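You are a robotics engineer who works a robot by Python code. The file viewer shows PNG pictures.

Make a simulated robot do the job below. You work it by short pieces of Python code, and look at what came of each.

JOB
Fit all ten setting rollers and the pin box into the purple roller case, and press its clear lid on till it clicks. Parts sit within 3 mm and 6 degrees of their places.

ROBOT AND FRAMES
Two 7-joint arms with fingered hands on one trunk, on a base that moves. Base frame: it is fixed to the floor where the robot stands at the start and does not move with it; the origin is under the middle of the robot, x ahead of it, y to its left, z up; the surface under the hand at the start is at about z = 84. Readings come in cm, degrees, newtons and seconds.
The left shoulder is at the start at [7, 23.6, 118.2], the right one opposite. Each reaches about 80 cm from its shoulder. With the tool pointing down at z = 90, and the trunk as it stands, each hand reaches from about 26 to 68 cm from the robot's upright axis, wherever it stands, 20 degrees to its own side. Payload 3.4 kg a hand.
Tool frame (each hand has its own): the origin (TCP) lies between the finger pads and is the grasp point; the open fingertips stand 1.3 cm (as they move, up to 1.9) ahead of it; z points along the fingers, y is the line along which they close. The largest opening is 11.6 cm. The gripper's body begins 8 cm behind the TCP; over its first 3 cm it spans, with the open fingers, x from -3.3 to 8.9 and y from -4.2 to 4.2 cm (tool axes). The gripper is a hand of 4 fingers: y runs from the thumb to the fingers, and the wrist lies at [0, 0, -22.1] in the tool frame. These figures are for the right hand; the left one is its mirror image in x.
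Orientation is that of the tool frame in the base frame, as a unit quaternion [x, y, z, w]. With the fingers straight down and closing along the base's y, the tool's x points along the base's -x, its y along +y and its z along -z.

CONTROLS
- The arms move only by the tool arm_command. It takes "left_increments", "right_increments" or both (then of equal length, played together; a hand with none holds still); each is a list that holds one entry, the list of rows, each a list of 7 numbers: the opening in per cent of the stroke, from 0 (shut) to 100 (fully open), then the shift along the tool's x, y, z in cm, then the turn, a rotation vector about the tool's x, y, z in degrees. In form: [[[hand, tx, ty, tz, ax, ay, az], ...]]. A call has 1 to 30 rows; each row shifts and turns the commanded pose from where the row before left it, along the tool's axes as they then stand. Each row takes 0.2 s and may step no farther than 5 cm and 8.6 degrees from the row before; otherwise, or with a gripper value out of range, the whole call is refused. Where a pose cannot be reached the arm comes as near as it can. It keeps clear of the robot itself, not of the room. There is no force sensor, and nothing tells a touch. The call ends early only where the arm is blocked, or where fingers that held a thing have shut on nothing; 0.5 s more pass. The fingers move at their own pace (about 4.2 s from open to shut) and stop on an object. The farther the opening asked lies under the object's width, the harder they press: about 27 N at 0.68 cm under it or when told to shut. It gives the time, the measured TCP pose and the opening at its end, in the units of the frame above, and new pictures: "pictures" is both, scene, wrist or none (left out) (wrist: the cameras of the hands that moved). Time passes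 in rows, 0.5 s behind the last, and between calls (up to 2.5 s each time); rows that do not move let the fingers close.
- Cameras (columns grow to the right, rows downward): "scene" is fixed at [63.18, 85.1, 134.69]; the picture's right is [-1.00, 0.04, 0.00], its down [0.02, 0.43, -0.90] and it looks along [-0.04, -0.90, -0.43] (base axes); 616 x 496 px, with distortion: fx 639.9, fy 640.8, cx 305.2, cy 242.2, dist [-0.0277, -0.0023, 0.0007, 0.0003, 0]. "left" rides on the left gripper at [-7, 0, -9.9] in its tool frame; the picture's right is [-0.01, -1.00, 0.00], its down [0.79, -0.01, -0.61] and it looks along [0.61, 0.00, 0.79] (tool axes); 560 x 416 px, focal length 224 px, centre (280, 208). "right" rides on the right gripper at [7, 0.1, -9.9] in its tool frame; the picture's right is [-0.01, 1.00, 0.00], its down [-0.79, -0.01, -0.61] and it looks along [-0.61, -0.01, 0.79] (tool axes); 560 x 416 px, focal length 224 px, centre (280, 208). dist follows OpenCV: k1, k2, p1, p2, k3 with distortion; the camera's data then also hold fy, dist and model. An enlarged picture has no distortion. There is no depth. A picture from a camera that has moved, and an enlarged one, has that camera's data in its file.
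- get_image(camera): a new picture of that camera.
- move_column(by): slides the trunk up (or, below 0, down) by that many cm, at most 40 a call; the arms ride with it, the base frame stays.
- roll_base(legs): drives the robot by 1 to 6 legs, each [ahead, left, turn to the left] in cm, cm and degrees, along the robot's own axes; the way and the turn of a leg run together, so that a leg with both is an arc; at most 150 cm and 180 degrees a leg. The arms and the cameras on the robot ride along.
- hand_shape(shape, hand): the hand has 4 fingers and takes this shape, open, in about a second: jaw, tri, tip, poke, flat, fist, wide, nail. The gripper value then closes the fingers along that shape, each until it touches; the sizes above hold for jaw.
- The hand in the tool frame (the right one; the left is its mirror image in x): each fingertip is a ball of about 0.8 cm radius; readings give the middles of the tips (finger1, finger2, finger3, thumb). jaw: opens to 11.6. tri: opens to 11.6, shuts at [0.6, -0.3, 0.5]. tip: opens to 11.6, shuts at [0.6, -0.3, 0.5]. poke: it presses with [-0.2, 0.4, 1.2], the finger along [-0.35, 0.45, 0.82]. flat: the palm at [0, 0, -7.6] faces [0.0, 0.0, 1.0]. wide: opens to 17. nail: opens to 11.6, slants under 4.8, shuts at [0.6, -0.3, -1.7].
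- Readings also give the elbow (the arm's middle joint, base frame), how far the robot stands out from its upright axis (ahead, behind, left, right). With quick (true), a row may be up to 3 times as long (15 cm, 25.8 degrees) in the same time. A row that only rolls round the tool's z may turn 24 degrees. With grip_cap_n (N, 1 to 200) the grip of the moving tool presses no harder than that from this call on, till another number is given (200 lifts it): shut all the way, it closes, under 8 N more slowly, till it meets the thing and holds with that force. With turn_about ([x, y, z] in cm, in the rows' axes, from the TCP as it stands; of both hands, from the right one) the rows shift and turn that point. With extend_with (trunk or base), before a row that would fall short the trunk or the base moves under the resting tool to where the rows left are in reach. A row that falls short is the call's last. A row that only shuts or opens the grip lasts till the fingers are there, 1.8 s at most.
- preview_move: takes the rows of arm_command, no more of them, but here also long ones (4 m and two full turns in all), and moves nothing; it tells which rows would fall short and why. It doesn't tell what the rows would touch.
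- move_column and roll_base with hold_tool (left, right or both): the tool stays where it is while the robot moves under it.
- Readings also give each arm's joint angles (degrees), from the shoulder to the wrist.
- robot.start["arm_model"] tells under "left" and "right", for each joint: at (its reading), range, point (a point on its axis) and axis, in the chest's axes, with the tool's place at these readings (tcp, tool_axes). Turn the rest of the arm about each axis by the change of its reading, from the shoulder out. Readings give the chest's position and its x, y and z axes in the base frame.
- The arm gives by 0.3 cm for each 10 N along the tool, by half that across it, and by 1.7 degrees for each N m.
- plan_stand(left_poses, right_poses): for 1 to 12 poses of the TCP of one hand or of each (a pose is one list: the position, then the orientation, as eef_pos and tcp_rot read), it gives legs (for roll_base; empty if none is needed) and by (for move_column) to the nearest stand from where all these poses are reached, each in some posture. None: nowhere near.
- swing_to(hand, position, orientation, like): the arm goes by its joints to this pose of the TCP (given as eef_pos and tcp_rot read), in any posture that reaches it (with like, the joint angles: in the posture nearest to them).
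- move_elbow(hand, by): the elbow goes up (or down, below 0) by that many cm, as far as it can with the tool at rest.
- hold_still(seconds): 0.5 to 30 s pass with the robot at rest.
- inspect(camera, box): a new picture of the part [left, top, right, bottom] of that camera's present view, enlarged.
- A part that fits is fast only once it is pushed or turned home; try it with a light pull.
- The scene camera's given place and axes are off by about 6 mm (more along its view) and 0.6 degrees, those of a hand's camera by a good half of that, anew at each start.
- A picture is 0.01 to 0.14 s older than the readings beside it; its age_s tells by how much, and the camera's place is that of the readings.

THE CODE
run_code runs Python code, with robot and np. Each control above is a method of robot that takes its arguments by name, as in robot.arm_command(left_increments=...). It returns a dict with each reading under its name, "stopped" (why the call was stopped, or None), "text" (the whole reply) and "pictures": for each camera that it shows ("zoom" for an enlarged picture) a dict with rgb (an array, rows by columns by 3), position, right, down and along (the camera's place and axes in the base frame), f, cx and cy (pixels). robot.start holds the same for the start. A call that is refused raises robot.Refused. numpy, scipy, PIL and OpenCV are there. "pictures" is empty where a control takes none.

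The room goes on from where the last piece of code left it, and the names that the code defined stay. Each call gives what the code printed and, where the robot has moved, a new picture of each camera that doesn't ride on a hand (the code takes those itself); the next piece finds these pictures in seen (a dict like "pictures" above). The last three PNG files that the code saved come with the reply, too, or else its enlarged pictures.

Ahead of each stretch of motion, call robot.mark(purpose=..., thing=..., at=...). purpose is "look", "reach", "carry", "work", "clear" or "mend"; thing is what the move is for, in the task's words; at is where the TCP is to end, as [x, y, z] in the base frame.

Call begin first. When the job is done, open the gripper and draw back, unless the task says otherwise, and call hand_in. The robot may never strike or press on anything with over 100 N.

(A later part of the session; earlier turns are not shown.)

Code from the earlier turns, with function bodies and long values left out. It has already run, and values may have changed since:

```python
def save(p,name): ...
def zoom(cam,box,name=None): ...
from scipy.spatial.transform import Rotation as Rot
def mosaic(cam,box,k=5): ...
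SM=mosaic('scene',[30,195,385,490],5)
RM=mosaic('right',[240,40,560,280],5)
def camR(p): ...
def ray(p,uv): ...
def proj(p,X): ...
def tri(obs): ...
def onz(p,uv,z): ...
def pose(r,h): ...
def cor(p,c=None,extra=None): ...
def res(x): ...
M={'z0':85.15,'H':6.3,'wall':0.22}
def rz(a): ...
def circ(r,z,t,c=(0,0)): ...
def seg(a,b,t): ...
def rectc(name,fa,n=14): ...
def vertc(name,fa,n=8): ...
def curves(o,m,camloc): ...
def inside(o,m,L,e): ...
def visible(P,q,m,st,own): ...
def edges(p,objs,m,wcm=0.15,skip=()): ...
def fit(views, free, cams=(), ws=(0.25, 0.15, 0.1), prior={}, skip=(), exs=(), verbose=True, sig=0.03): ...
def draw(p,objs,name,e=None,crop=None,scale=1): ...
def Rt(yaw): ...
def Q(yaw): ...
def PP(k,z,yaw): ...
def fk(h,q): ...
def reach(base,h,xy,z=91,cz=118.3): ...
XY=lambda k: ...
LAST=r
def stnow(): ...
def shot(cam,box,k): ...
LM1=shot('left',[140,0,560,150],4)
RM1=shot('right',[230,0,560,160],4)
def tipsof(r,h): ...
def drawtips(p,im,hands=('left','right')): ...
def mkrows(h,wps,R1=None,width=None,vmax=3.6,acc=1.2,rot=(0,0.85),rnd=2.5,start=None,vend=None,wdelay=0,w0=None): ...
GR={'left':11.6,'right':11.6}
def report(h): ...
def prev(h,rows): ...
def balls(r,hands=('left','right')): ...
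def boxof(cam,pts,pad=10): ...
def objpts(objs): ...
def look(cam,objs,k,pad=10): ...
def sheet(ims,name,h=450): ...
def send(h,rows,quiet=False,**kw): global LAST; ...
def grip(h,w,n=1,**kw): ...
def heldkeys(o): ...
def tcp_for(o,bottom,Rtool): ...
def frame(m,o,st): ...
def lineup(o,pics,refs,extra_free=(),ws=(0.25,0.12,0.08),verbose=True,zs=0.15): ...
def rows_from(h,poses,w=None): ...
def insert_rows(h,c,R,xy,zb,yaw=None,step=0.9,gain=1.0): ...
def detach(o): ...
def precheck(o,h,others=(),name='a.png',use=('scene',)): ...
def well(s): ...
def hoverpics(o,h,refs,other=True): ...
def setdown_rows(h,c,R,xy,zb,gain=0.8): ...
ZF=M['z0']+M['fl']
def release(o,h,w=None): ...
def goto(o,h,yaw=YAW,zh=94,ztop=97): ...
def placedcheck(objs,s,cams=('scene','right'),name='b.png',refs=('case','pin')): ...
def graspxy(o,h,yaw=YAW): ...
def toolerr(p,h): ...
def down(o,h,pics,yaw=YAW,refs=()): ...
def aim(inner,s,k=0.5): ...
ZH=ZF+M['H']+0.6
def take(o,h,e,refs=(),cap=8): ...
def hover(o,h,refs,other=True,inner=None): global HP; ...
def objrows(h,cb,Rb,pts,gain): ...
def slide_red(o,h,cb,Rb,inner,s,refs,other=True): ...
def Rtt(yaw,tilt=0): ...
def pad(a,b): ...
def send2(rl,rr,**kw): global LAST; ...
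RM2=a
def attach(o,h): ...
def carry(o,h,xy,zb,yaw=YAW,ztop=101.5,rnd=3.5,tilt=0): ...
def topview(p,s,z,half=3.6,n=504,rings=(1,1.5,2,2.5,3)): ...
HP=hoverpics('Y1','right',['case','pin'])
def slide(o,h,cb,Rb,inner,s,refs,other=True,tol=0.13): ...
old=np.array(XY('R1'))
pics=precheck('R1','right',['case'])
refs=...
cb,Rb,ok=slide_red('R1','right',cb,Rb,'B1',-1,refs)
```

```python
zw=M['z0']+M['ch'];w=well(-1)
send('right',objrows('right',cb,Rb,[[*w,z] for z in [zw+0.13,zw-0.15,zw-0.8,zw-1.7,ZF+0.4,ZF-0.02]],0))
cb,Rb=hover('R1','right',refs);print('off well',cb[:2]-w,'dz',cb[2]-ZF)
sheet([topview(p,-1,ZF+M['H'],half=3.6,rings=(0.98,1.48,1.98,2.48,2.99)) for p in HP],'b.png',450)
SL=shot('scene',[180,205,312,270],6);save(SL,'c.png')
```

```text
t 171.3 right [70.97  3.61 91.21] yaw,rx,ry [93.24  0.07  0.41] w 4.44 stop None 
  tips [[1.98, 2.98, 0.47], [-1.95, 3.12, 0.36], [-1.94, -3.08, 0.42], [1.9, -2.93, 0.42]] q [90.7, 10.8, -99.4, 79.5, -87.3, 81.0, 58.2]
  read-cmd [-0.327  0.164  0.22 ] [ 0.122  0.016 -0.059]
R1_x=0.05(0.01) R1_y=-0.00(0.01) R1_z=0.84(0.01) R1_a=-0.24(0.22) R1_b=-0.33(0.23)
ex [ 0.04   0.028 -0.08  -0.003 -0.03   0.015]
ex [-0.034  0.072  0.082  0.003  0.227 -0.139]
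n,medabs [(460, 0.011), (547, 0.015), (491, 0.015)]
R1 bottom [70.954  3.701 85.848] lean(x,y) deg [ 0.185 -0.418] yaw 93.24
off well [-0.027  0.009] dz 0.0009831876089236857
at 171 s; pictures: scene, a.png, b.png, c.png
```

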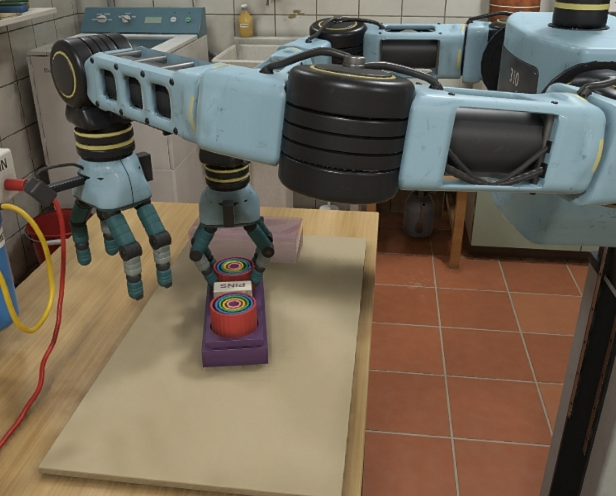

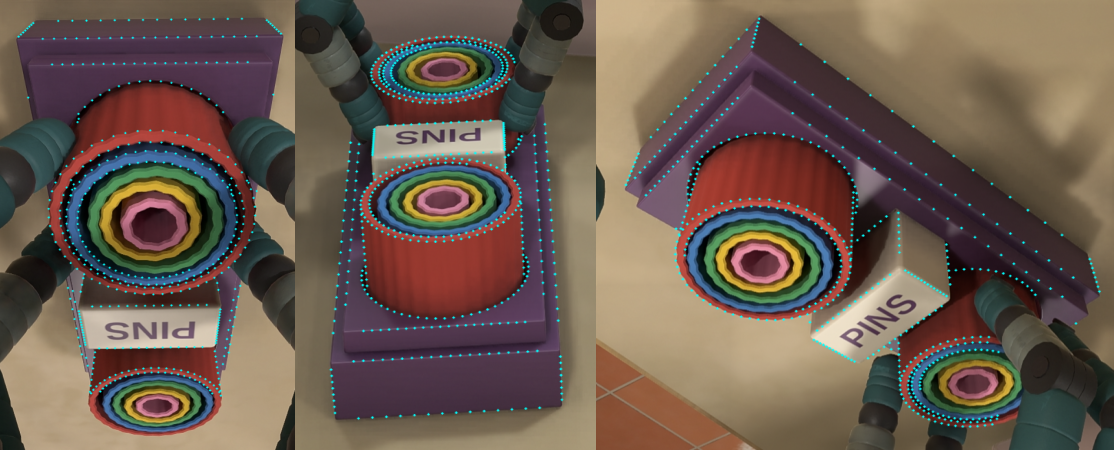

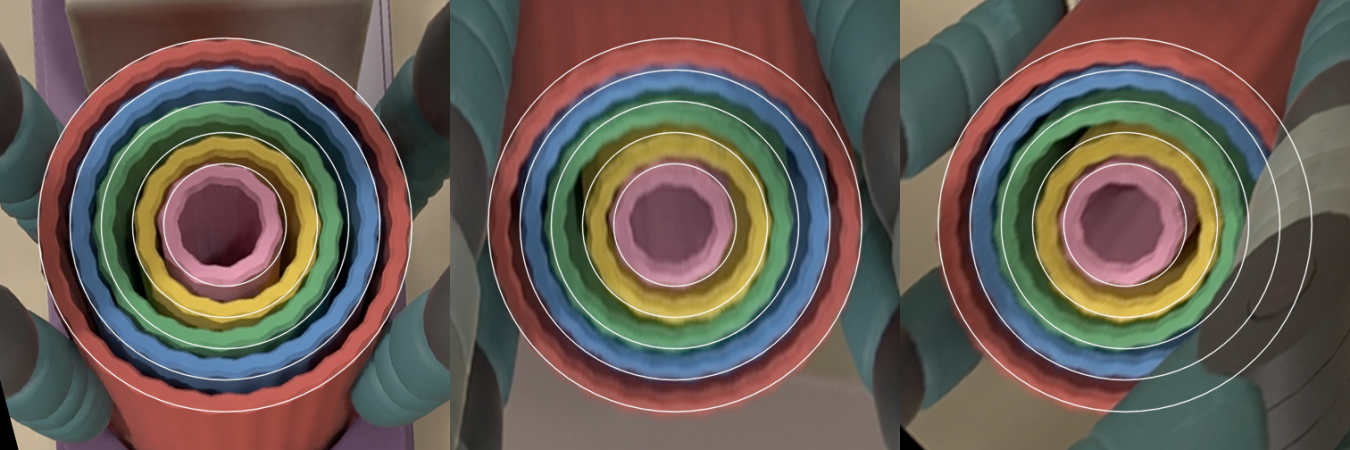

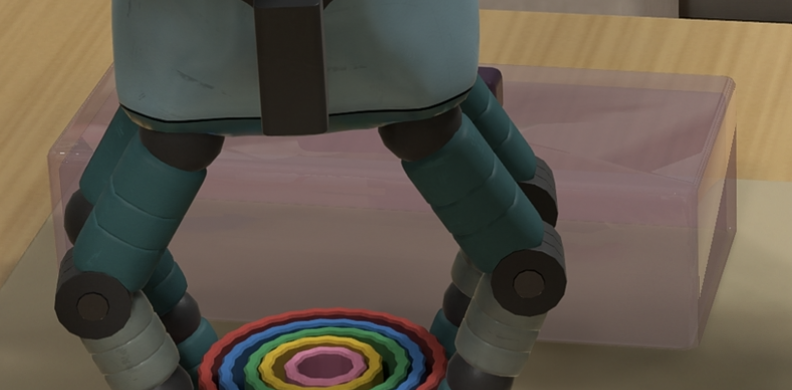

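```python
release('R1','right',6.4)
pr=pose(LAST,'right')[0];g=np.array([M['lx'],M['ly']]);LY=M['lyaw']+180
rows=mkrows('right',[[pr[0],pr[1],97],[*g,97],[*g,93.6]],Rt(LY),10.4,rot=(0.15,0.92),rnd=3.2,acc=0.9,wdelay=3)
t=prev('right',rows);assert t.startswith('every row'),t
robot.mark(purpose='reach',thing='clear lid',at=[*g,89.3])
send('right',rows)
LA=shot('right',[100,0,460,330],4);LB=look('scene',['lid','case'],6,8);LC=look('left',['lid','case'],6,8)
rf=['case','pin','R2']
fit([(LC,rf),(LB,rf)],[],exs=[LC],ws=(0.3,0.15,0.1))
save(LA,'a.png');sheet([draw(LB,['lid'],None),draw(LC,['lid'],None)],'b.png',1000)
sheet([topview(p,s,ZF+M['H'],half=3.6,rings=(0.98,1.48,1.98,2.48,2.99)) for s in(-1,1) for p in (LB,LC)],'c.png',380)
```

```text
width 6.34
t 176.0 right [ 70.48 -15.08  93.66] yaw,rx,ry [169.9    0.12   0.1 ] w 10.36 stop None 
  tips [[1.85, 6.06, 0.51], [-1.85, 5.96, 0.39], [-1.89, -6.02, 0.52], [1.77, -5.95, 0.54]] q [93.3, 42.6, -98.0, 95.6, -88.2, 83.9, -34.1]
  read-cmd [-0.007  0.129  0.24 ] [ 0.246  0.12  -0.286]

ex [ 0.049  0.022  0.032 -0.009 -0.076  0.099]
n,medabs [(387, 0.017), (384, 0.013)]
at 176 s; pictures: scene, a.png, c.png
```

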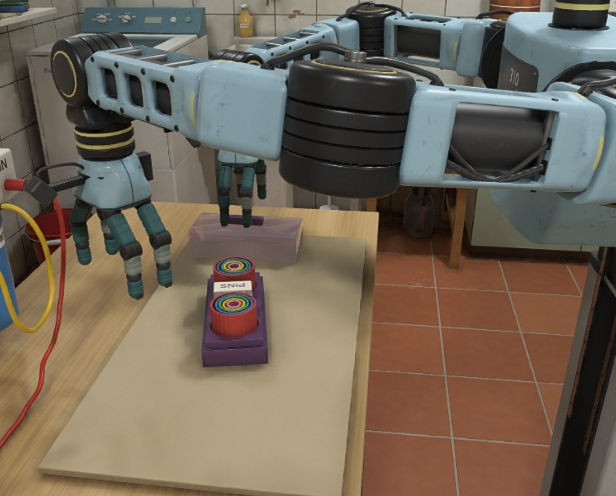

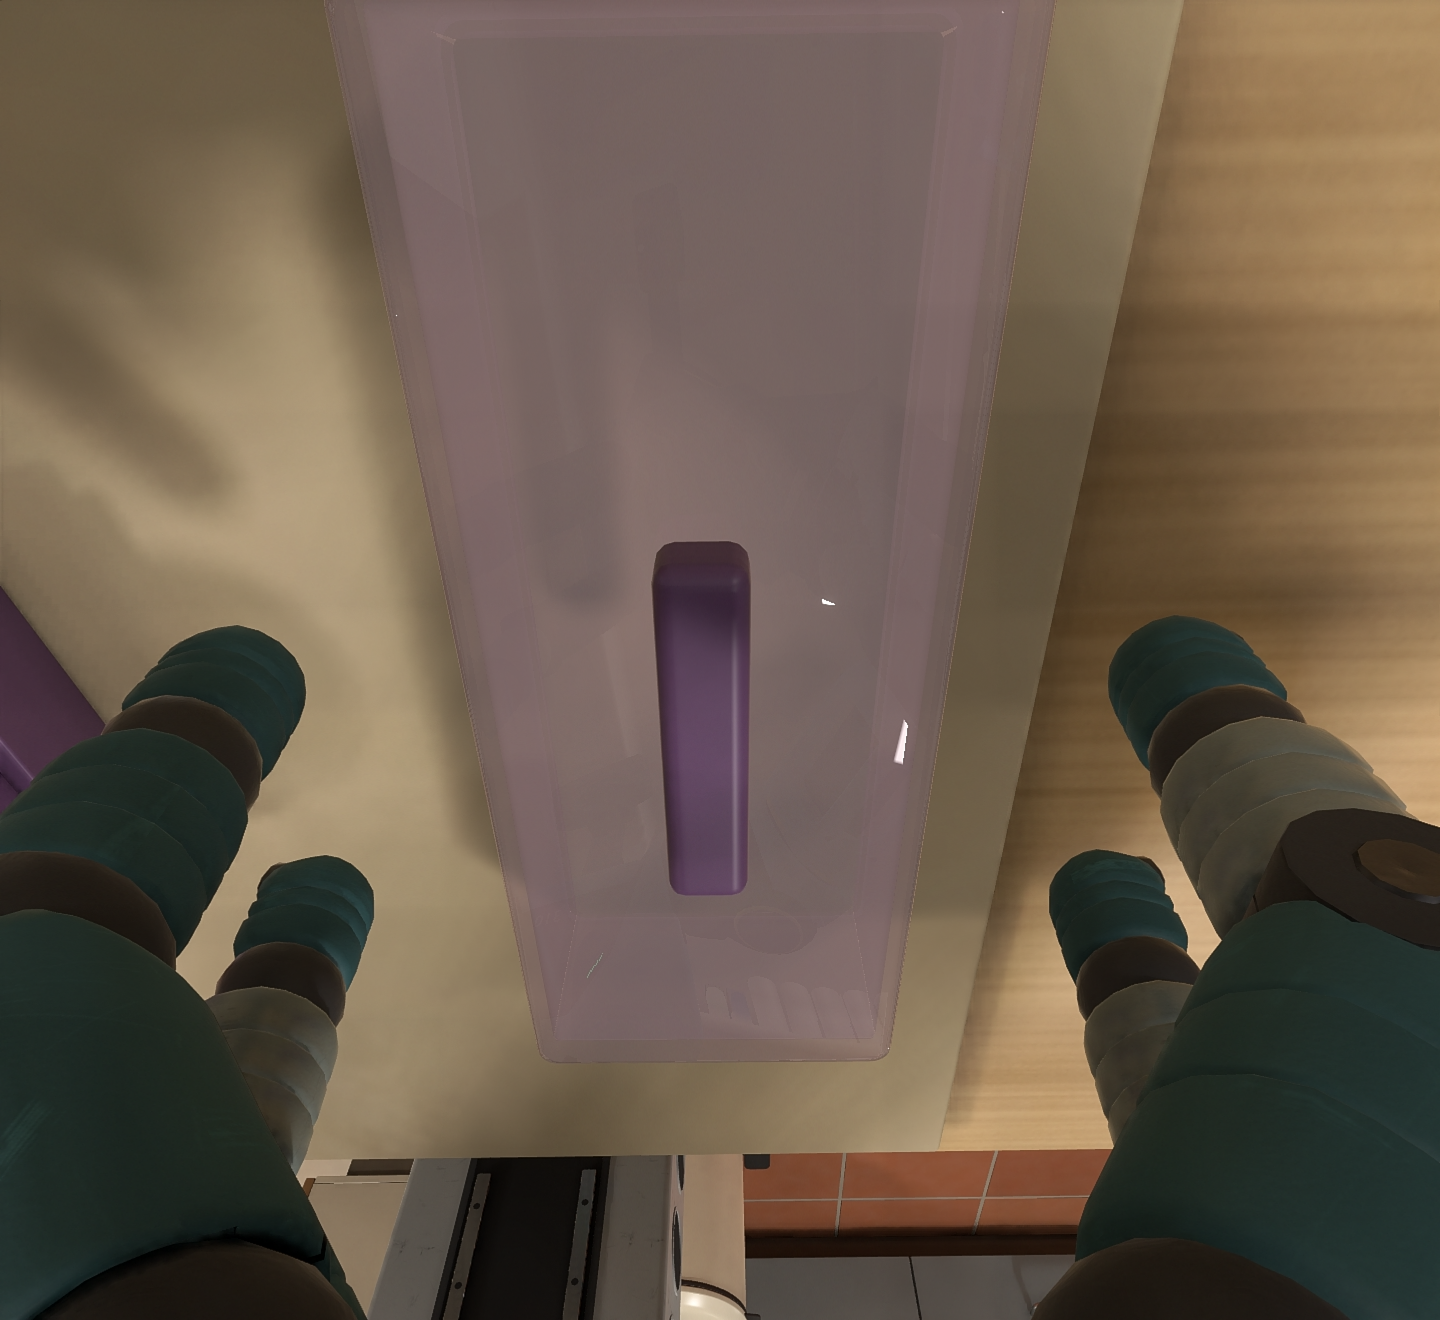

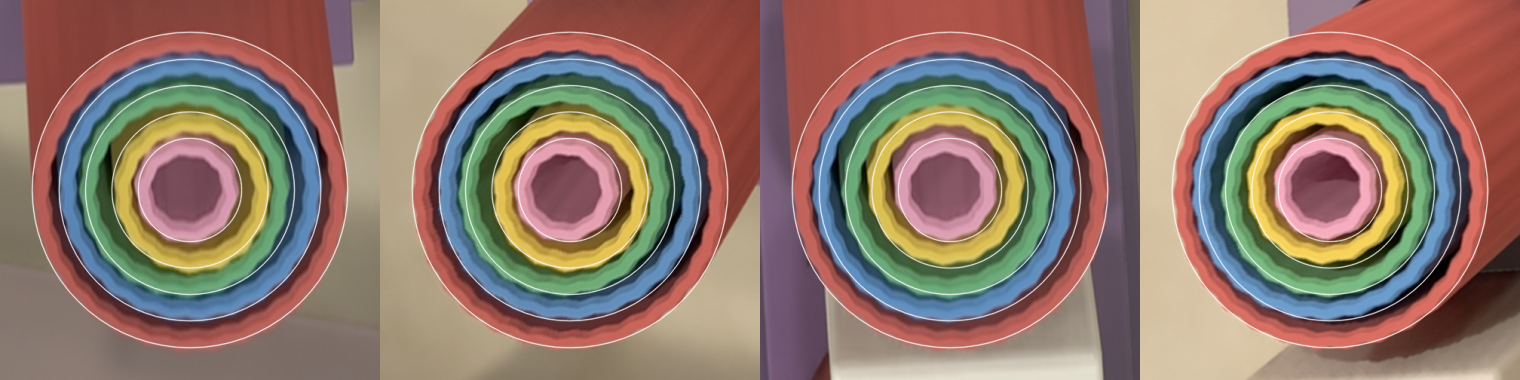

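```python
_curves=curves;_inside=inside
M.update(lr=0.2,ha=3.0,hb=0.65,hh=1.3,hr=0.25,lh=4.95,la=9.3,lb=4.08,hx=0.,hy=0.)
def rbox(name,dims,m,cam,n):
    out=[];c,hf,r=dims(m)
    for ax in range(3):
        i,j=[k for k in range(3) if k!=ax]
        for si in(-1,1):
            for sj in(-1,1):
                s=np.zeros(3);s[i]=si;s[j]=sj;v=cam-(c+s*(hf-r));v[ax]=0
                t=np.zeros(3);t[i],t[j]=-v[j],v[i];t/=np.linalg.norm(t)
                if t@s<0:t=-t
                if t[i]*si<0 or t[j]*sj<0:continue
                def fn(m,u,s=s,t=t,ax=ax):
                    c,hf,r=dims(m);e=np.eye(3)[ax]*(hf[ax]-r);b=c+s*(hf-r)+r*t;return seg(b-e,b+e,u)
                out.append((name+str(ax),fn,np.linspace(.05,.95,max(5,int(n*hf[ax])))))
    return out
def curves(o,m,camloc):
    if o!='lid':return _curves(o,m,camloc)
    return rbox('body',lambda m:(np.array([0,0,m['lh']/2]),np.array([m['la'],m['lb'],m['lh']/2]),m['lr']),m,camloc,6)+\
           rbox('hand',lambda m:(np.array([m['hx'],m['hy'],m['lh']+m['hh']/2]),np.array([m['ha'],m['hb'],m['hh']/2]),m['hr']),m,camloc,9)
def inside(o,m,L,e):
    if o!='lid':return _inside(o,m,L,e)
    e=e if e>0 else -0.15
    return (abs(L[...,0])<m['ha']+e)&(abs(L[...,1])<m['hb']+e)&(L[...,2]<m['lh']+m['hh']+e)&(L[...,2]>m['lh']-e)
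LV=[(p,['lid']) for p in(SM,RM,RM1,LM1,RM2,LA,LB,LC)]
fit(LV,'lx ly lyaw la lb lh lr ha hb hh hr'.split(),exs=[LA],ws=(0.3,0.15,0.08))
sheet([draw(LA,['lid'],None),draw(SM,['lid'],None,crop=(760,60,1400,360))],'a.png',550);_=draw(LC,['lid'],'b.png')
print(toolerr(LA,'right'))
```

```text
lx=70.14(0.00) ly=-15.03(0.00) lyaw=-9.96(0.04) la=9.26(0.01) lb=4.05(0.01) lh=4.90(0.01) lr=0.10(0.02) ha=3.02(0.01) hb=0.70(0.00) hh=1.48(0.02) hr=0.42(0.03)
ex [ 0.057  0.01   0.036  0.026 -0.094 -0.009]
n,medabs [(217, 0.01), (245, 0.018), (191, 0.009), (52, 0.021), (168, 0.015), (212, 0.01), (158, 0.009), (43, 0.009)]
[0.073 0.015 0.026]
at 176 s; pictures: a.png, b.png
```

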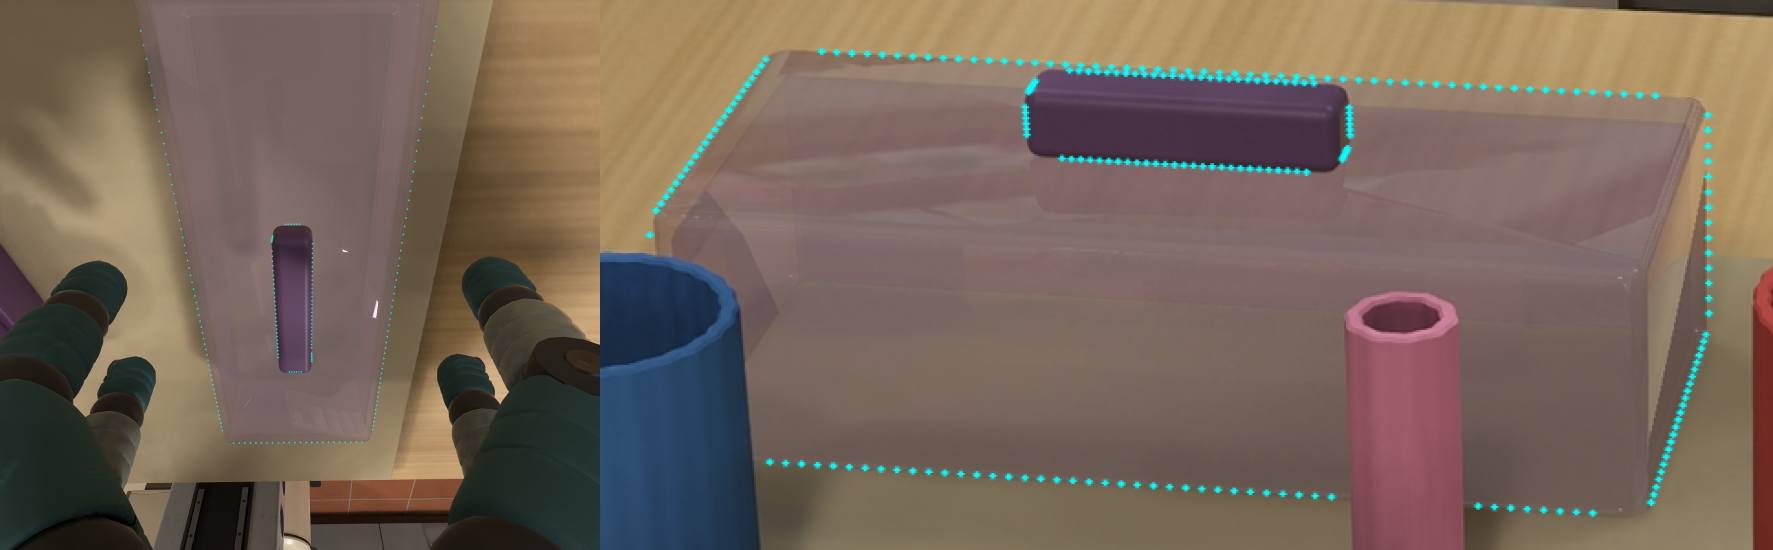

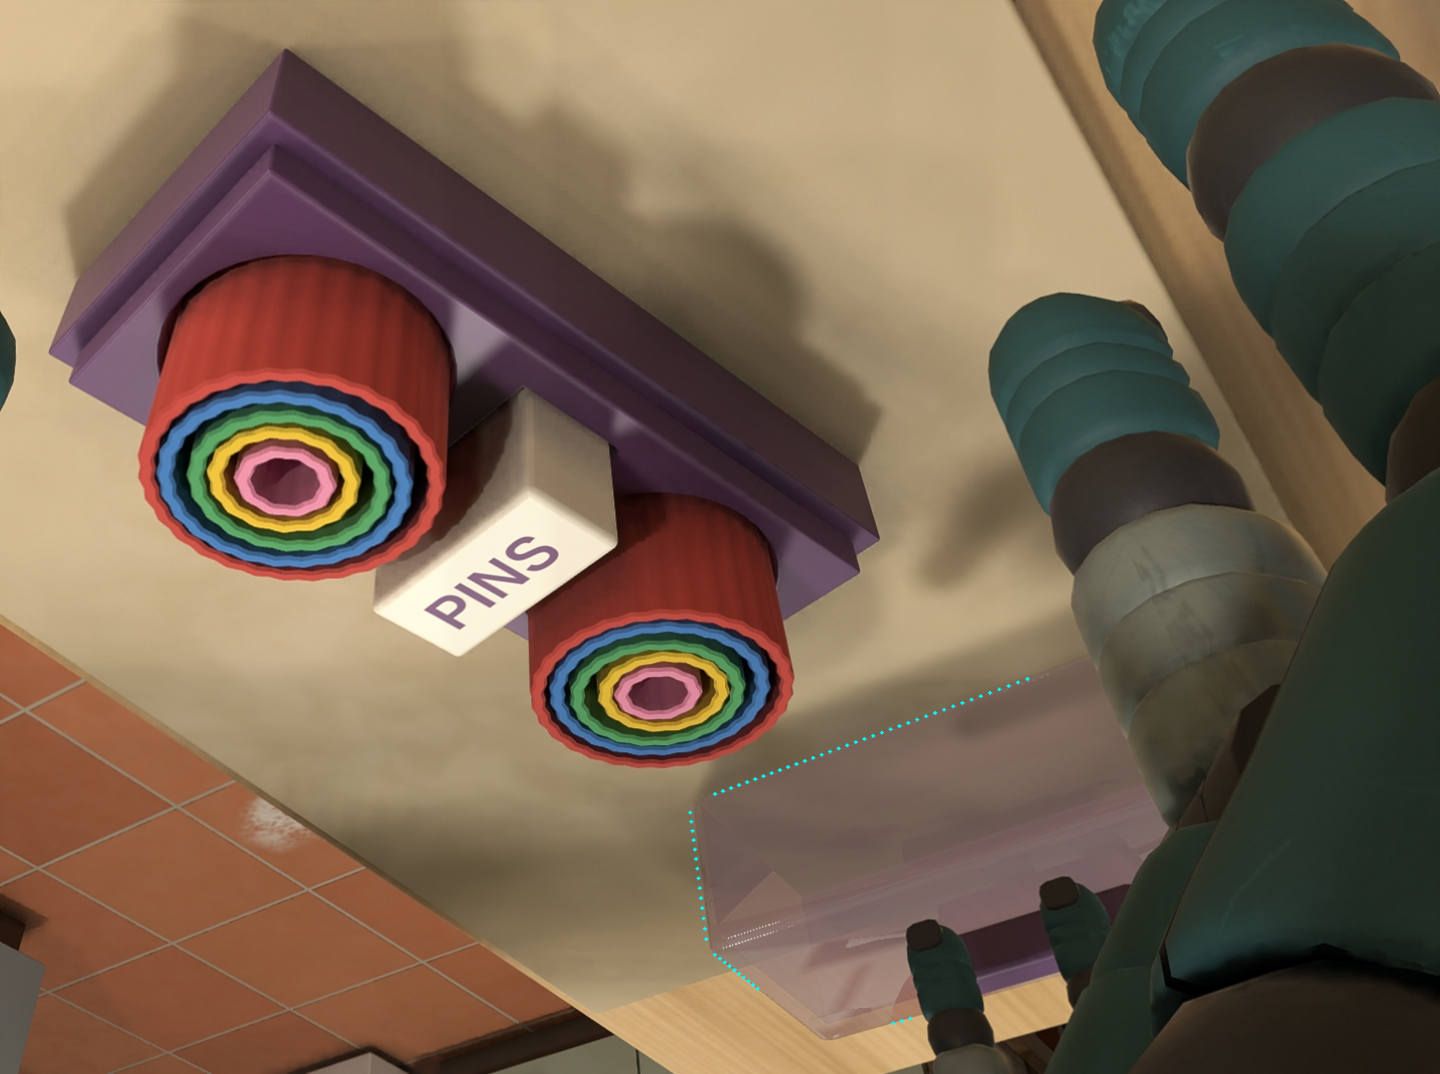

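```python
g=np.array([M['lx'],M['ly']])-toolerr(LA,'right')[:2];LY=M['lyaw']+180
robot.mark(purpose='reach',thing='clear lid',at=[*g,89.3])
send('right',mkrows('right',[[*g,92.5],[*g,89.3]],Rt(LY),9.6,rnd=1.0,acc=0.8))
a=shot('right',[60,0,500,330],2);c=look('scene',['lid'],5,8)
old=np.array([M['lx'],M['ly']])
fit([(a,['lid']),(c,['lid'])],['lx','ly','lyaw'],exs=[a],ws=(0.3,0.15,0.08))
p,R=pose(LAST,'right');e=R.inv().apply(np.array([M['lx'],M['ly'],88.9])-p-toolerr(a,'right'));print('in tool',e)
if abs(e[0])<0.4 and abs(e[1])<0.3:
    grip('right',0,grip_cap_n=26)
    attach('lid','right');M['lid_c']=(M['lid_c']+90)%180-90;print([round(float(M[k]),2) for k in heldkeys('lid')])
    a=shot('right',[60,0,500,330],2);c=look('scene',['lid'],5,8)
    cb,Rb=lineup('lid',[a,c],[])
sheet([drawtips(x,draw(x,['lid'],None),['right']) for x in(a,c)],'a.png',450)
```

```text
t 177.6 right [ 69.83 -15.1   89.2 ] yaw,rx,ry [170.24  -0.24  -0.09] w 9.51 stop None 
  tips [[1.88, 5.54, 0.52], [-1.89, 5.49, 0.54], [-1.89, -5.53, 0.52], [1.76, -5.55, 0.51]] q [89.0, 42.4, -100.2, 95.7, -92.2, 79.3, -33.5]
  read-cmd [-0.257  0.093  0.141] [ 0.008  0.025 -0.081]
lx=70.12(0.01) ly=-15.13(0.02) lyaw=-9.62(0.09)
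ex [ 0.009 -0.055 -0.051 -0.089 -0.079  0.05 ]
n,medabs [(189, 0.008), (148, 0.01)]
in tool [ 0.257 -0.091  0.238]
t 179.1 right [ 69.84 -15.11  89.22] yaw,rx,ry [170.24  -0.23   0.02] w 7.3 stop None 
  tips [[1.97, 4.61, 0.48], [-1.96, 4.58, 0.53], [-1.87, -4.39, 0.47], [1.83, -4.39, 0.43]] q [89.0, 42.4, -100.2, 95.7, -92.2, 79.4, -33.6]
  read-cmd [-0.247  0.083  0.161] [ 0.018  0.139 -0.081]
[-0.28, -0.02, 1.02, -0.23, -0.02, 0.13]
lid_x=-0.26(0.01) lid_y=0.05(0.03) lid_z=1.07(0.02) lid_a=-0.24(0.14) lid_b=-0.04(0.08) lid_c=-0.10(0.10)
ex [ 0.018  0.008 -0.023 -0.006 -0.044 -0.001]
n,medabs [(172, 0.008), (148, 0.009)]
lid bottom [ 70.082 -15.195  85.388] lean(x,y) deg [ 0.021 -0.016] yaw 170.14
at 179 s; pictures: scene, a.png
```

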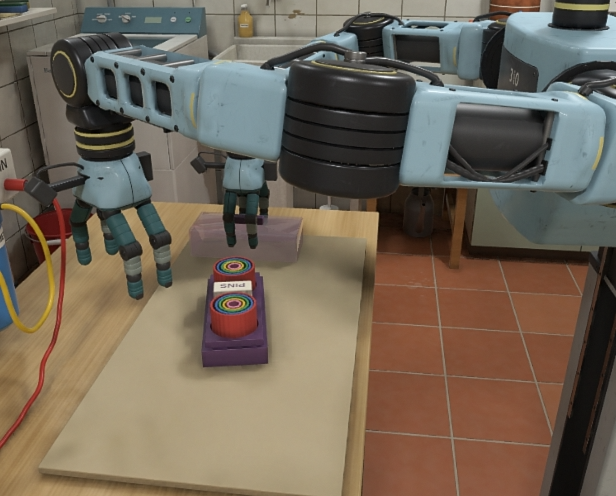

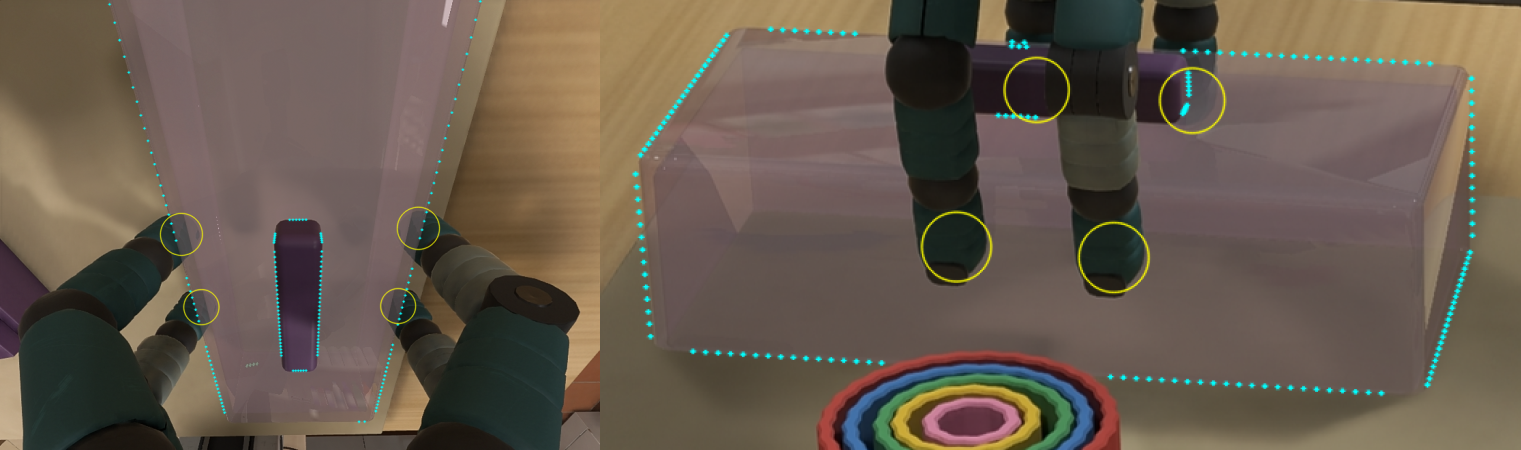

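```python
CY=M['cyaw']+90;CC=np.array([M['cx'],M['cy']])
Rg=Rt(CY-M['lid_c']);tgt=tcp_for('lid',[*CC,ZF+M['H']+0.8],Rg);p0=pose(LAST,'right')[0]
rows=mkrows('right',[[p0[0],p0[1],99.5],[tgt[0],tgt[1],99.5],tgt],Rg,rot=(0.17,0.88),rnd=3.2,acc=0.8,vmax=3.2)
t=prev('right',rows);assert t.startswith('every row'),t
robot.mark(purpose='carry',thing='clear lid',at=[tgt[0],tgt[1],91.8])
send('right',rows)
def lidlook(ws=(0.3,0.15,0.08),refs=('case',),show=True):
    global HP
    HP=[shot('right',[60,0,500,350],2.5),look('scene',['lid','case'],6,10),look('left',['lid','case'],5,8)]
    for p in HP:p['st']['lid']=list(p['st']['lid'])
    fit([(HP[0],['lid']+list(refs)),(HP[1],['lid']+list(refs)),(HP[2],['lid']+list(refs))],heldkeys('lid'),exs=[HP[0],HP[2]],ws=ws,prior={'lid_z':(M['lid_z'],0.3)})
    c,R=frame(M,'lid',HP[0]['st']);yaw=np.degrees(np.arctan2(R[1,0],R[0,0]))
    print('lid off (case frame)',rz(M['cyaw']).T@(c-[*CC,M['z0']+M['cH']]),'lean',np.degrees(R[:2,2]),'dyaw',round(yaw-CY,2))
    if show:sheet([draw(x,['lid','case'],None) for x in HP],'a.png',620)
    return c,R
cb,Rb=lidlook(refs=('case','R1','R2'))
```

```text
t 183.8 right [70.59  9.12 96.72] yaw,rx,ry [93.4   0.01 -0.32] w 7.27 stop None 
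  tips [[1.97, 4.61, 0.48], [-1.96, 4.58, 0.53], [-1.87, -4.39, 0.47], [1.83, -4.39, 0.43]] q [96.0, 1.6, -96.3, 73.3, -82.9, 85.5, 60.9]
  read-cmd [-0.304  0.053  0.206] [ 0.027 -0.184 -0.031]
lid_x=-0.11(0.01) lid_y=0.01(0.01) lid_z=0.98(0.01) lid_a=-0.29(0.13) lid_b=0.13(0.09) lid_c=-0.27(0.05)
ex [ 0.084  0.11  -0.017  0.123  0.004 -0.034]
ex [-0.01   0.032 -0.005  0.05  -0.038 -0.075]
n,medabs [(433, 0.01), (582, 0.012), (479, 0.015)]
lid off (case frame) [-0.051  0.112  4.898] lean [-0.617  0.101] dyaw -0.12
at 184 s; pictures: scene, a.png
```

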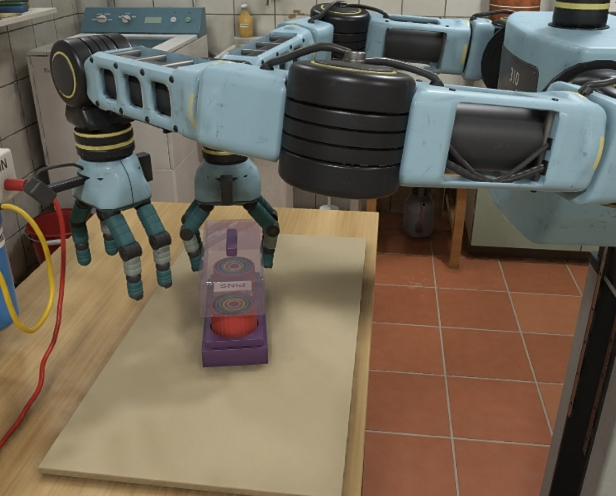

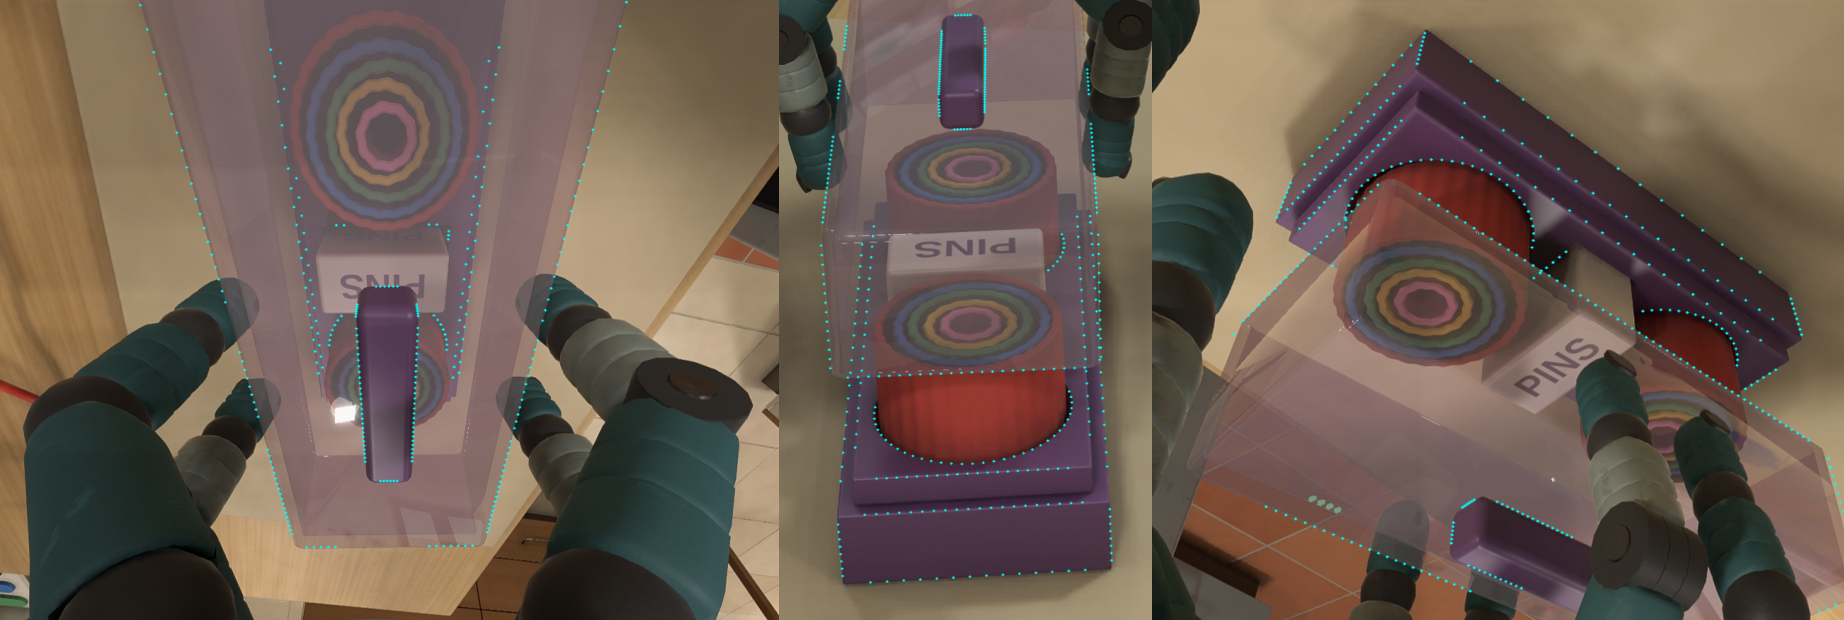

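```python
def lidrows(cb,Rb,zs,gain=1.0,xy=None):
    p,Rq=pose(LAST,'right');dR=Rot.from_euler('z',gain*(CY-np.degrees(np.arctan2(Rb[1,0],Rb[0,0]))),degrees=True)*Rot.from_rotvec(np.cross(Rb[:,2],[0,0,1])*gain)
    off=dR.apply(p-cb);xy=CC if xy is None else xy
    return rows_from('right',[(np.array([*xy,z])+off,dR*Rq) for z in zs])
ZN=M['z0']+M['ch'];ZL=M['z0']+M['cH']
send('right',lidrows(cb,Rb,[92.5,91.8,90.9,90.1,89.5,ZN+0.3]))
cb,Rb=lidlook(ws=(0.2,0.1,0.07),refs=('case','R1','R2'))
```

```text
t 185.3 right [70.75  9.07 93.03] yaw,rx,ry [93.4   0.15  0.33] w 7.27 stop None 
  tips [[1.97, 4.61, 0.48], [-1.96, 4.58, 0.53], [-1.87, -4.39, 0.47], [1.83, -4.39, 0.43]] q [92.5, 1.0, -98.6, 72.1, -84.8, 82.5, 60.3]
  read-cmd [-0.231  0.12   0.153] [ 0.069 -0.149 -0.149]
lid_x=-0.10(0.01) lid_y=0.11(0.01) lid_z=1.07(0.01) lid_a=-0.33(0.14) lid_b=0.50(0.11) lid_c=-0.20(0.05)
ex [ 0.03  -0.019 -0.032 -0.051  0.006  0.026]
ex [-0.015  0.025 -0.013  0.032 -0.025 -0.092]
n,medabs [(392, 0.008), (473, 0.014), (370, 0.017)]
lid off (case frame) [-0.028  0.038  1.305] lean [-0.031  0.323] dyaw -0.05
at 185 s; pictures: scene
```

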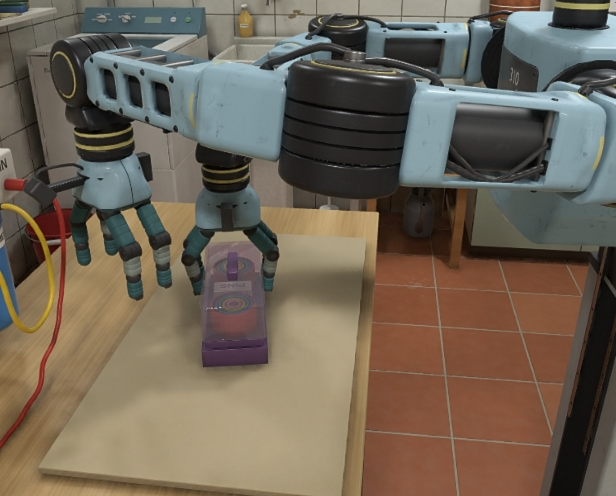

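```python
p0=pose(LAST,'right')[0]
robot.mark(purpose='work',thing='clear lid',at=[p0[0],p0[1],p0[2]-1.3])
send('right',lidrows(cb,Rb,[ZN+0.05,ZN-0.3,ZN-0.65,ZL],gain=0.5))
cb,Rb=lidlook(ws=(0.3,0.15,0.07),refs=('case','R1','R2'))
sheet([HP[1]['rgb'],HP[2]['rgb']],'b.png',700)
```

```text
t 186.4 right [70.77  9.03 91.98] yaw,rx,ry [93.4   0.31  0.33] w 7.27 stop None 
  tips [[1.97, 4.61, 0.48], [-1.96, 4.58, 0.53], [-1.87, -4.39, 0.47], [1.83, -4.39, 0.43]] q [91.4, 0.9, -99.4, 71.6, -85.5, 81.4, 60.0]
  read-cmd [-0.24   0.128  0.408] [ 0.069 -0.16  -0.175]
lid_x=-0.15(0.01) lid_y=0.10(0.01) lid_z=1.00(0.01) lid_a=-0.41(0.14) lid_b=0.35(0.10) lid_c=-0.27(0.05)
ex [ 0.109  0.058 -0.034  0.023 -0.104 -0.033]
ex [-0.01   0.024 -0.006  0.043 -0.015 -0.071]
n,medabs [(396, 0.01), (471, 0.015), (360, 0.015)]
lid off (case frame) [ 0.004 -0.022  0.179] lean [-0.098  0.009] dyaw -0.12
at 186 s; pictures: scene, b.png
```

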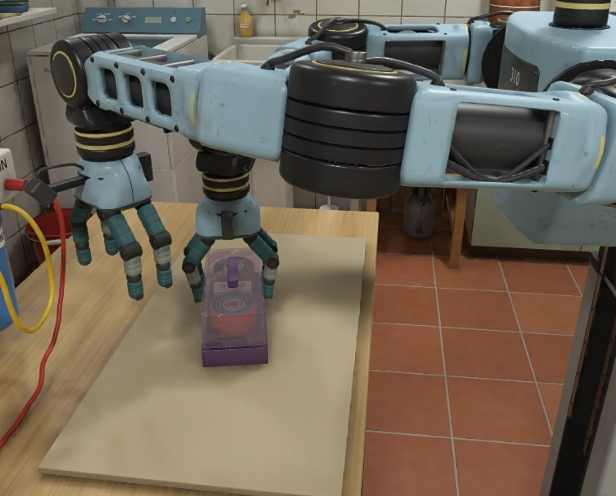

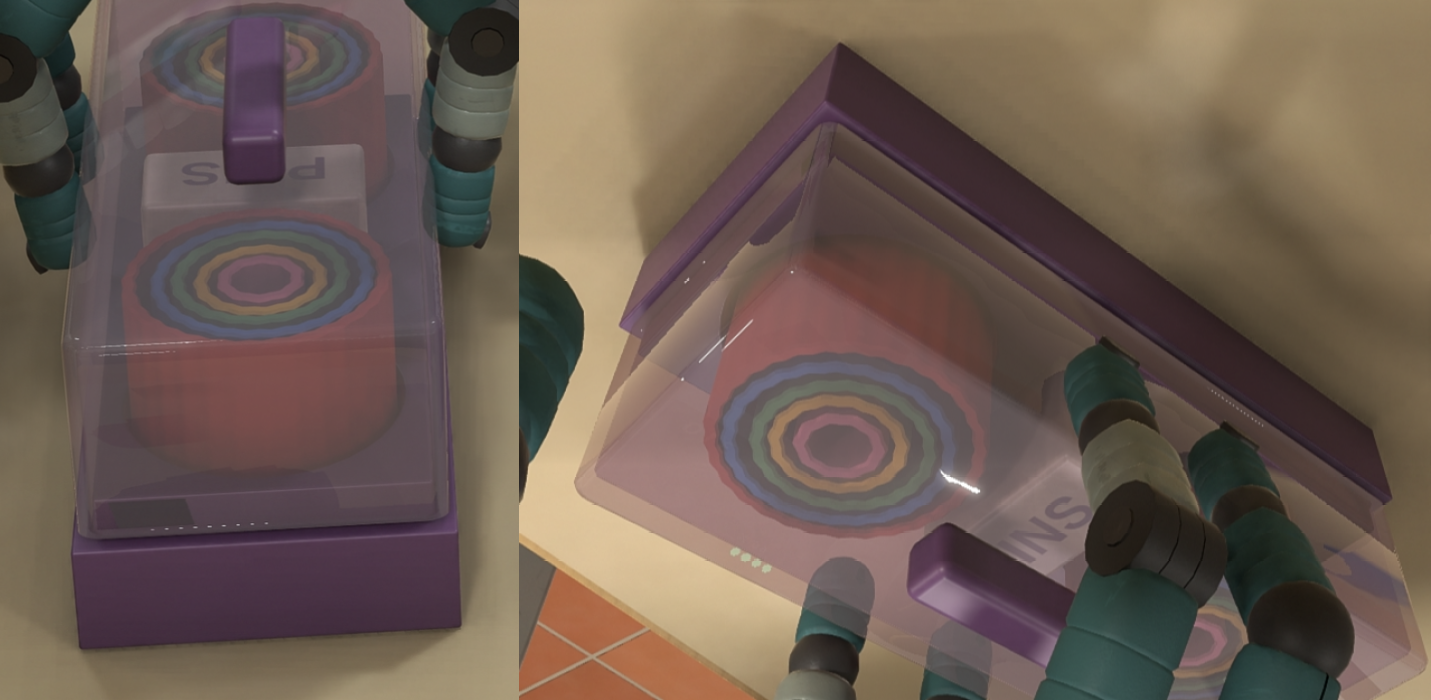

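```python
def zrows(h,dzs):
    p,R=pose(LAST,h);return [[GR[h]/0.116]+[float(x) for x in R.inv().apply([0,0,d])]+[0,0,0] for d in dzs]
send('right',zrows('right',[-0.25,-0.25,-0.2,0]))
cb,Rb=lidlook(ws=(0.3,0.15,0.07),refs=('case','R1','R2'))
sheet([HP[1]['rgb'],HP[2]['rgb']],'b.png',700)
```

```text
t 187.4 right [70.81  9.05 91.72] yaw,rx,ry [93.4   0.32  0.17] w 7.25 stop None 
  tips [[1.97, 4.61, 0.48], [-1.96, 4.58, 0.53], [-1.87, -4.39, 0.47], [1.83, -4.39, 0.43]] q [91.0, 0.6, -99.5, 71.0, -85.6, 81.2, 59.7]
  read-cmd [-0.198  0.149  0.848] [ 0.075 -0.322 -0.176]
lid_x=-0.11(0.01) lid_y=0.14(0.00) lid_z=1.15(0.01) lid_a=-0.22(0.14) lid_b=0.44(0.10) lid_c=-0.27(0.06)
ex [ 0.101  0.033 -0.126 -0.105 -0.103 -0.059]
ex [-0.03  -0.023  0.006 -0.084  0.041 -0.012]
n,medabs [(378, 0.01), (465, 0.014), (355, 0.015)]
lid off (case frame) [0.001 0.023 0.076] lean [-0.077  0.105] dyaw -0.12
at 187 s; pictures: scene, b.png
```

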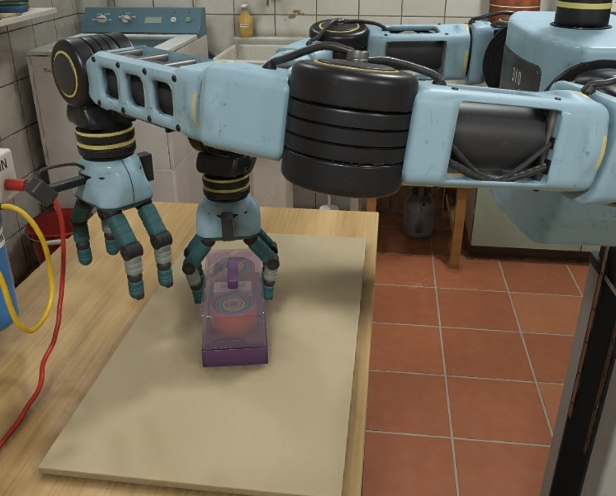

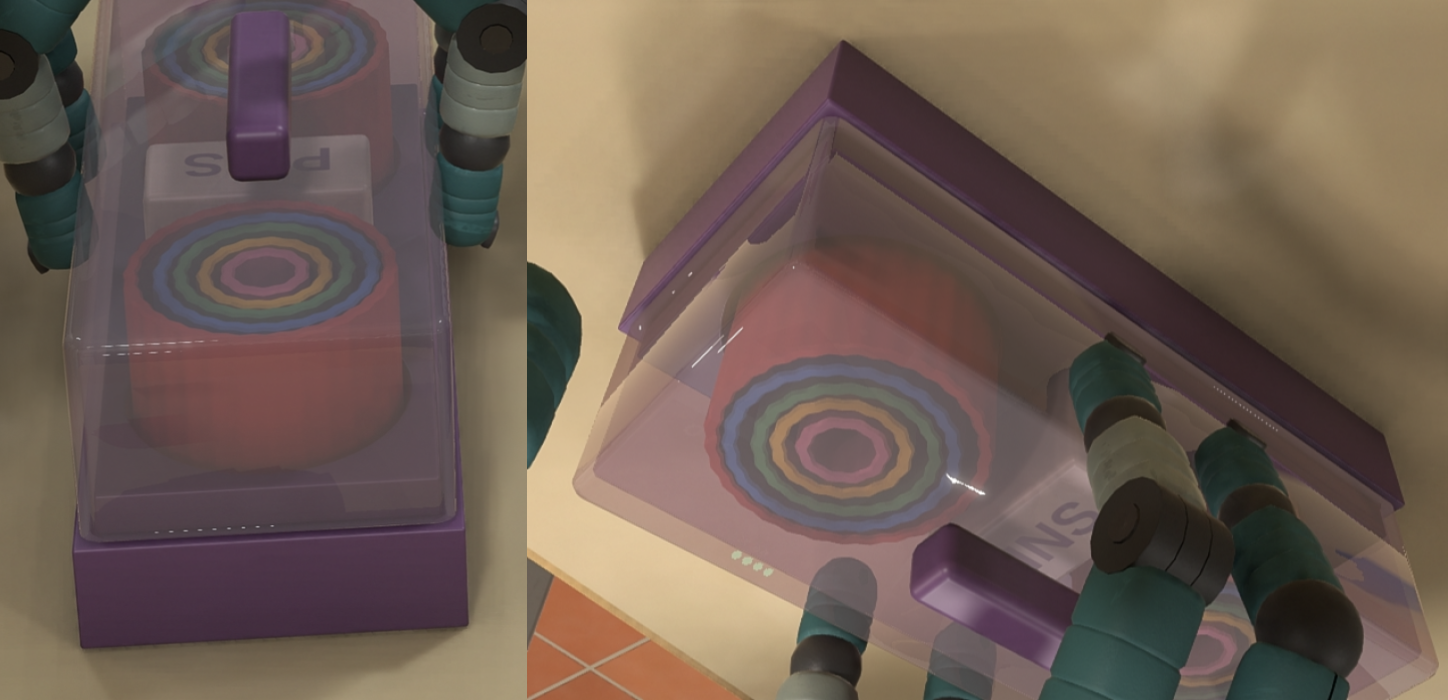

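```python
send('right',zrows('right',[-0.25,-0.25,0]))
cb,Rb=lidlook(ws=(0.3,0.15,0.07),refs=('case','R1','R2'))
sheet([HP[1]['rgb'],HP[2]['rgb']],'b.png',600)
PRESS=zoom('scene',[185,290,288,373])
```

```text
t 188.0 right [70.8   9.05 91.68] yaw,rx,ry [93.49  0.24  0.25] w 7.2 stop None 
  tips [[1.97, 4.61, 0.48], [-1.96, 4.58, 0.53], [-1.87, -4.39, 0.47], [1.83, -4.39, 0.43]] q [90.9, 0.6, -99.5, 70.8, -85.7, 81.1, 59.5]
  read-cmd [-0.205  0.15   1.308] [-0.008 -0.243 -0.092]
lid_x=-0.11(0.01) lid_y=0.13(0.00) lid_z=1.20(0.01) lid_a=-0.34(0.13) lid_b=0.36(0.10) lid_c=-0.33(0.05)
ex [ 0.108  0.034 -0.124 -0.098 -0.101 -0.046]
ex [-0.02  -0.022 -0.001 -0.089  0.009 -0.045]
n,medabs [(379, 0.01), (483, 0.014), (357, 0.015)]
lid off (case frame) [0.002 0.023 0.078] lean [-0.11   0.103] dyaw -0.1
at 188 s; pictures: scene, b.png
```

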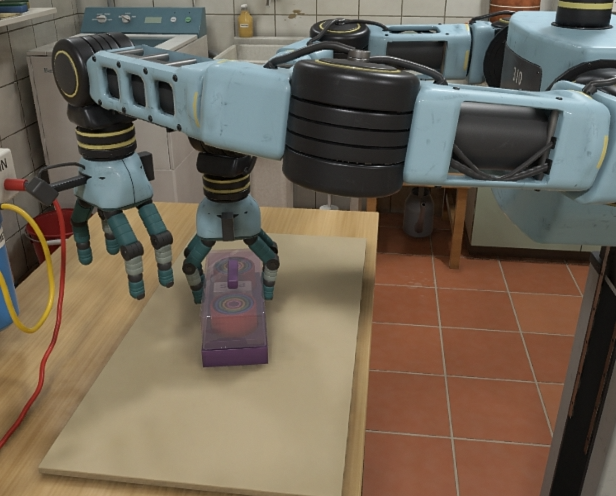

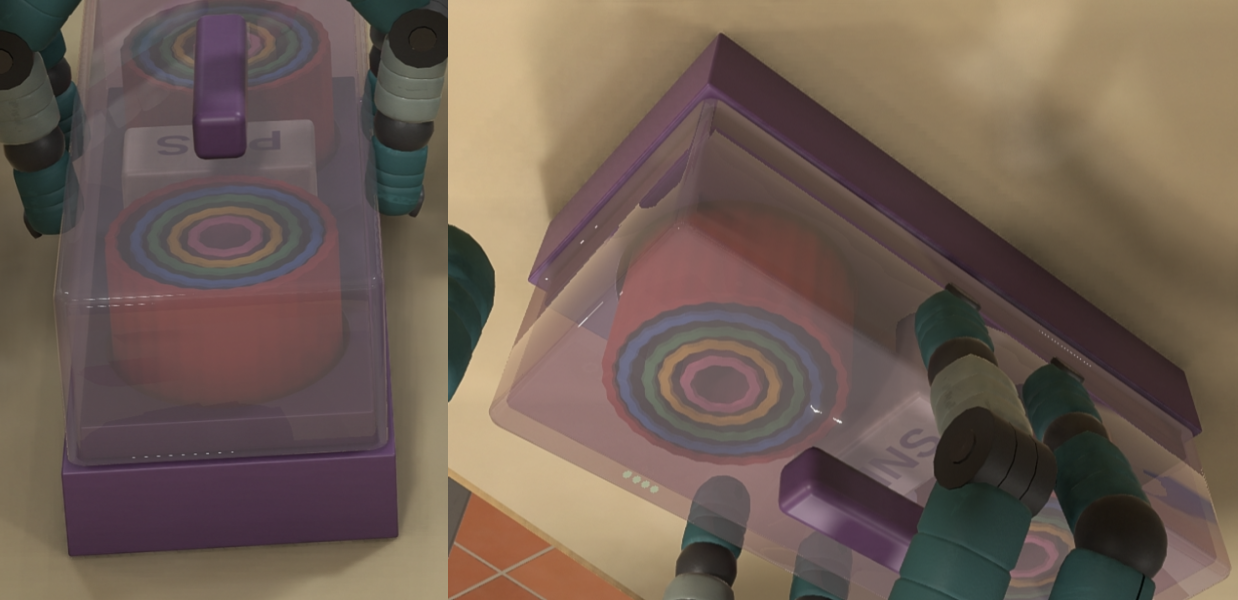

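```python
p0=pose(LAST,'right')[0]
robot.mark(purpose='work',thing='clear lid (light pull to check the click)',at=[p0[0],p0[1],p0[2]+0.3])
send('right',zrows('right',[0.45,0.45,0.25,0.17,0.15]))
PULL=zoom('scene',[185,290,288,373])
z0=M['z0'];cx0,cy0,cyaw0=M['cx'],M['cy'],M['cyaw']
c=look('scene',['lid','case'],6,10)
fit([(c,['case'])],['z0'],ws=(0.35,0.15,0.07),skip=('top','slot','w1','w-1'));print('case rise',M['z0']-z0)
cb,Rb=lidlook(ws=(0.3,0.15,0.07),refs=('case','R1','R2'))
M['z0']=z0
sheet([PRESS['rgb'],PULL['rgb']],'b.png',600)
```

```text
t 189.3 right [70.93  9.03 91.87] yaw,rx,ry [93.4   0.15  0.33] w 7.25 stop None 
  tips [[1.97, 4.61, 0.48], [-1.96, 4.58, 0.53], [-1.87, -4.39, 0.47], [1.83, -4.39, 0.43]] q [91.4, 0.8, -99.3, 71.7, -85.6, 81.5, 60.1]
  read-cmd [-0.081  0.13   0.028] [-0.092 -0.165 -0.175]
z0=85.38(0.01)
n,medabs [(37, 0.008)]
case rise 0.046444216379740055
lid_x=-0.04(0.01) lid_y=0.20(0.01) lid_z=1.11(0.01) lid_a=-0.20(0.14) lid_b=0.60(0.10) lid_c=-0.29(0.06)
ex [ 0.07   0.042 -0.064 -0.043 -0.019 -0.018]
ex [-0.02  -0.019  0.06  -0.125  0.15  -0.01 ]
n,medabs [(336, 0.018), (336, 0.022), (358, 0.017)]
lid off (case frame) [0.044 0.042 0.14 ] lean [0.094 0.432] dyaw -0.14
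at 189 s; pictures: scene, b.png
```

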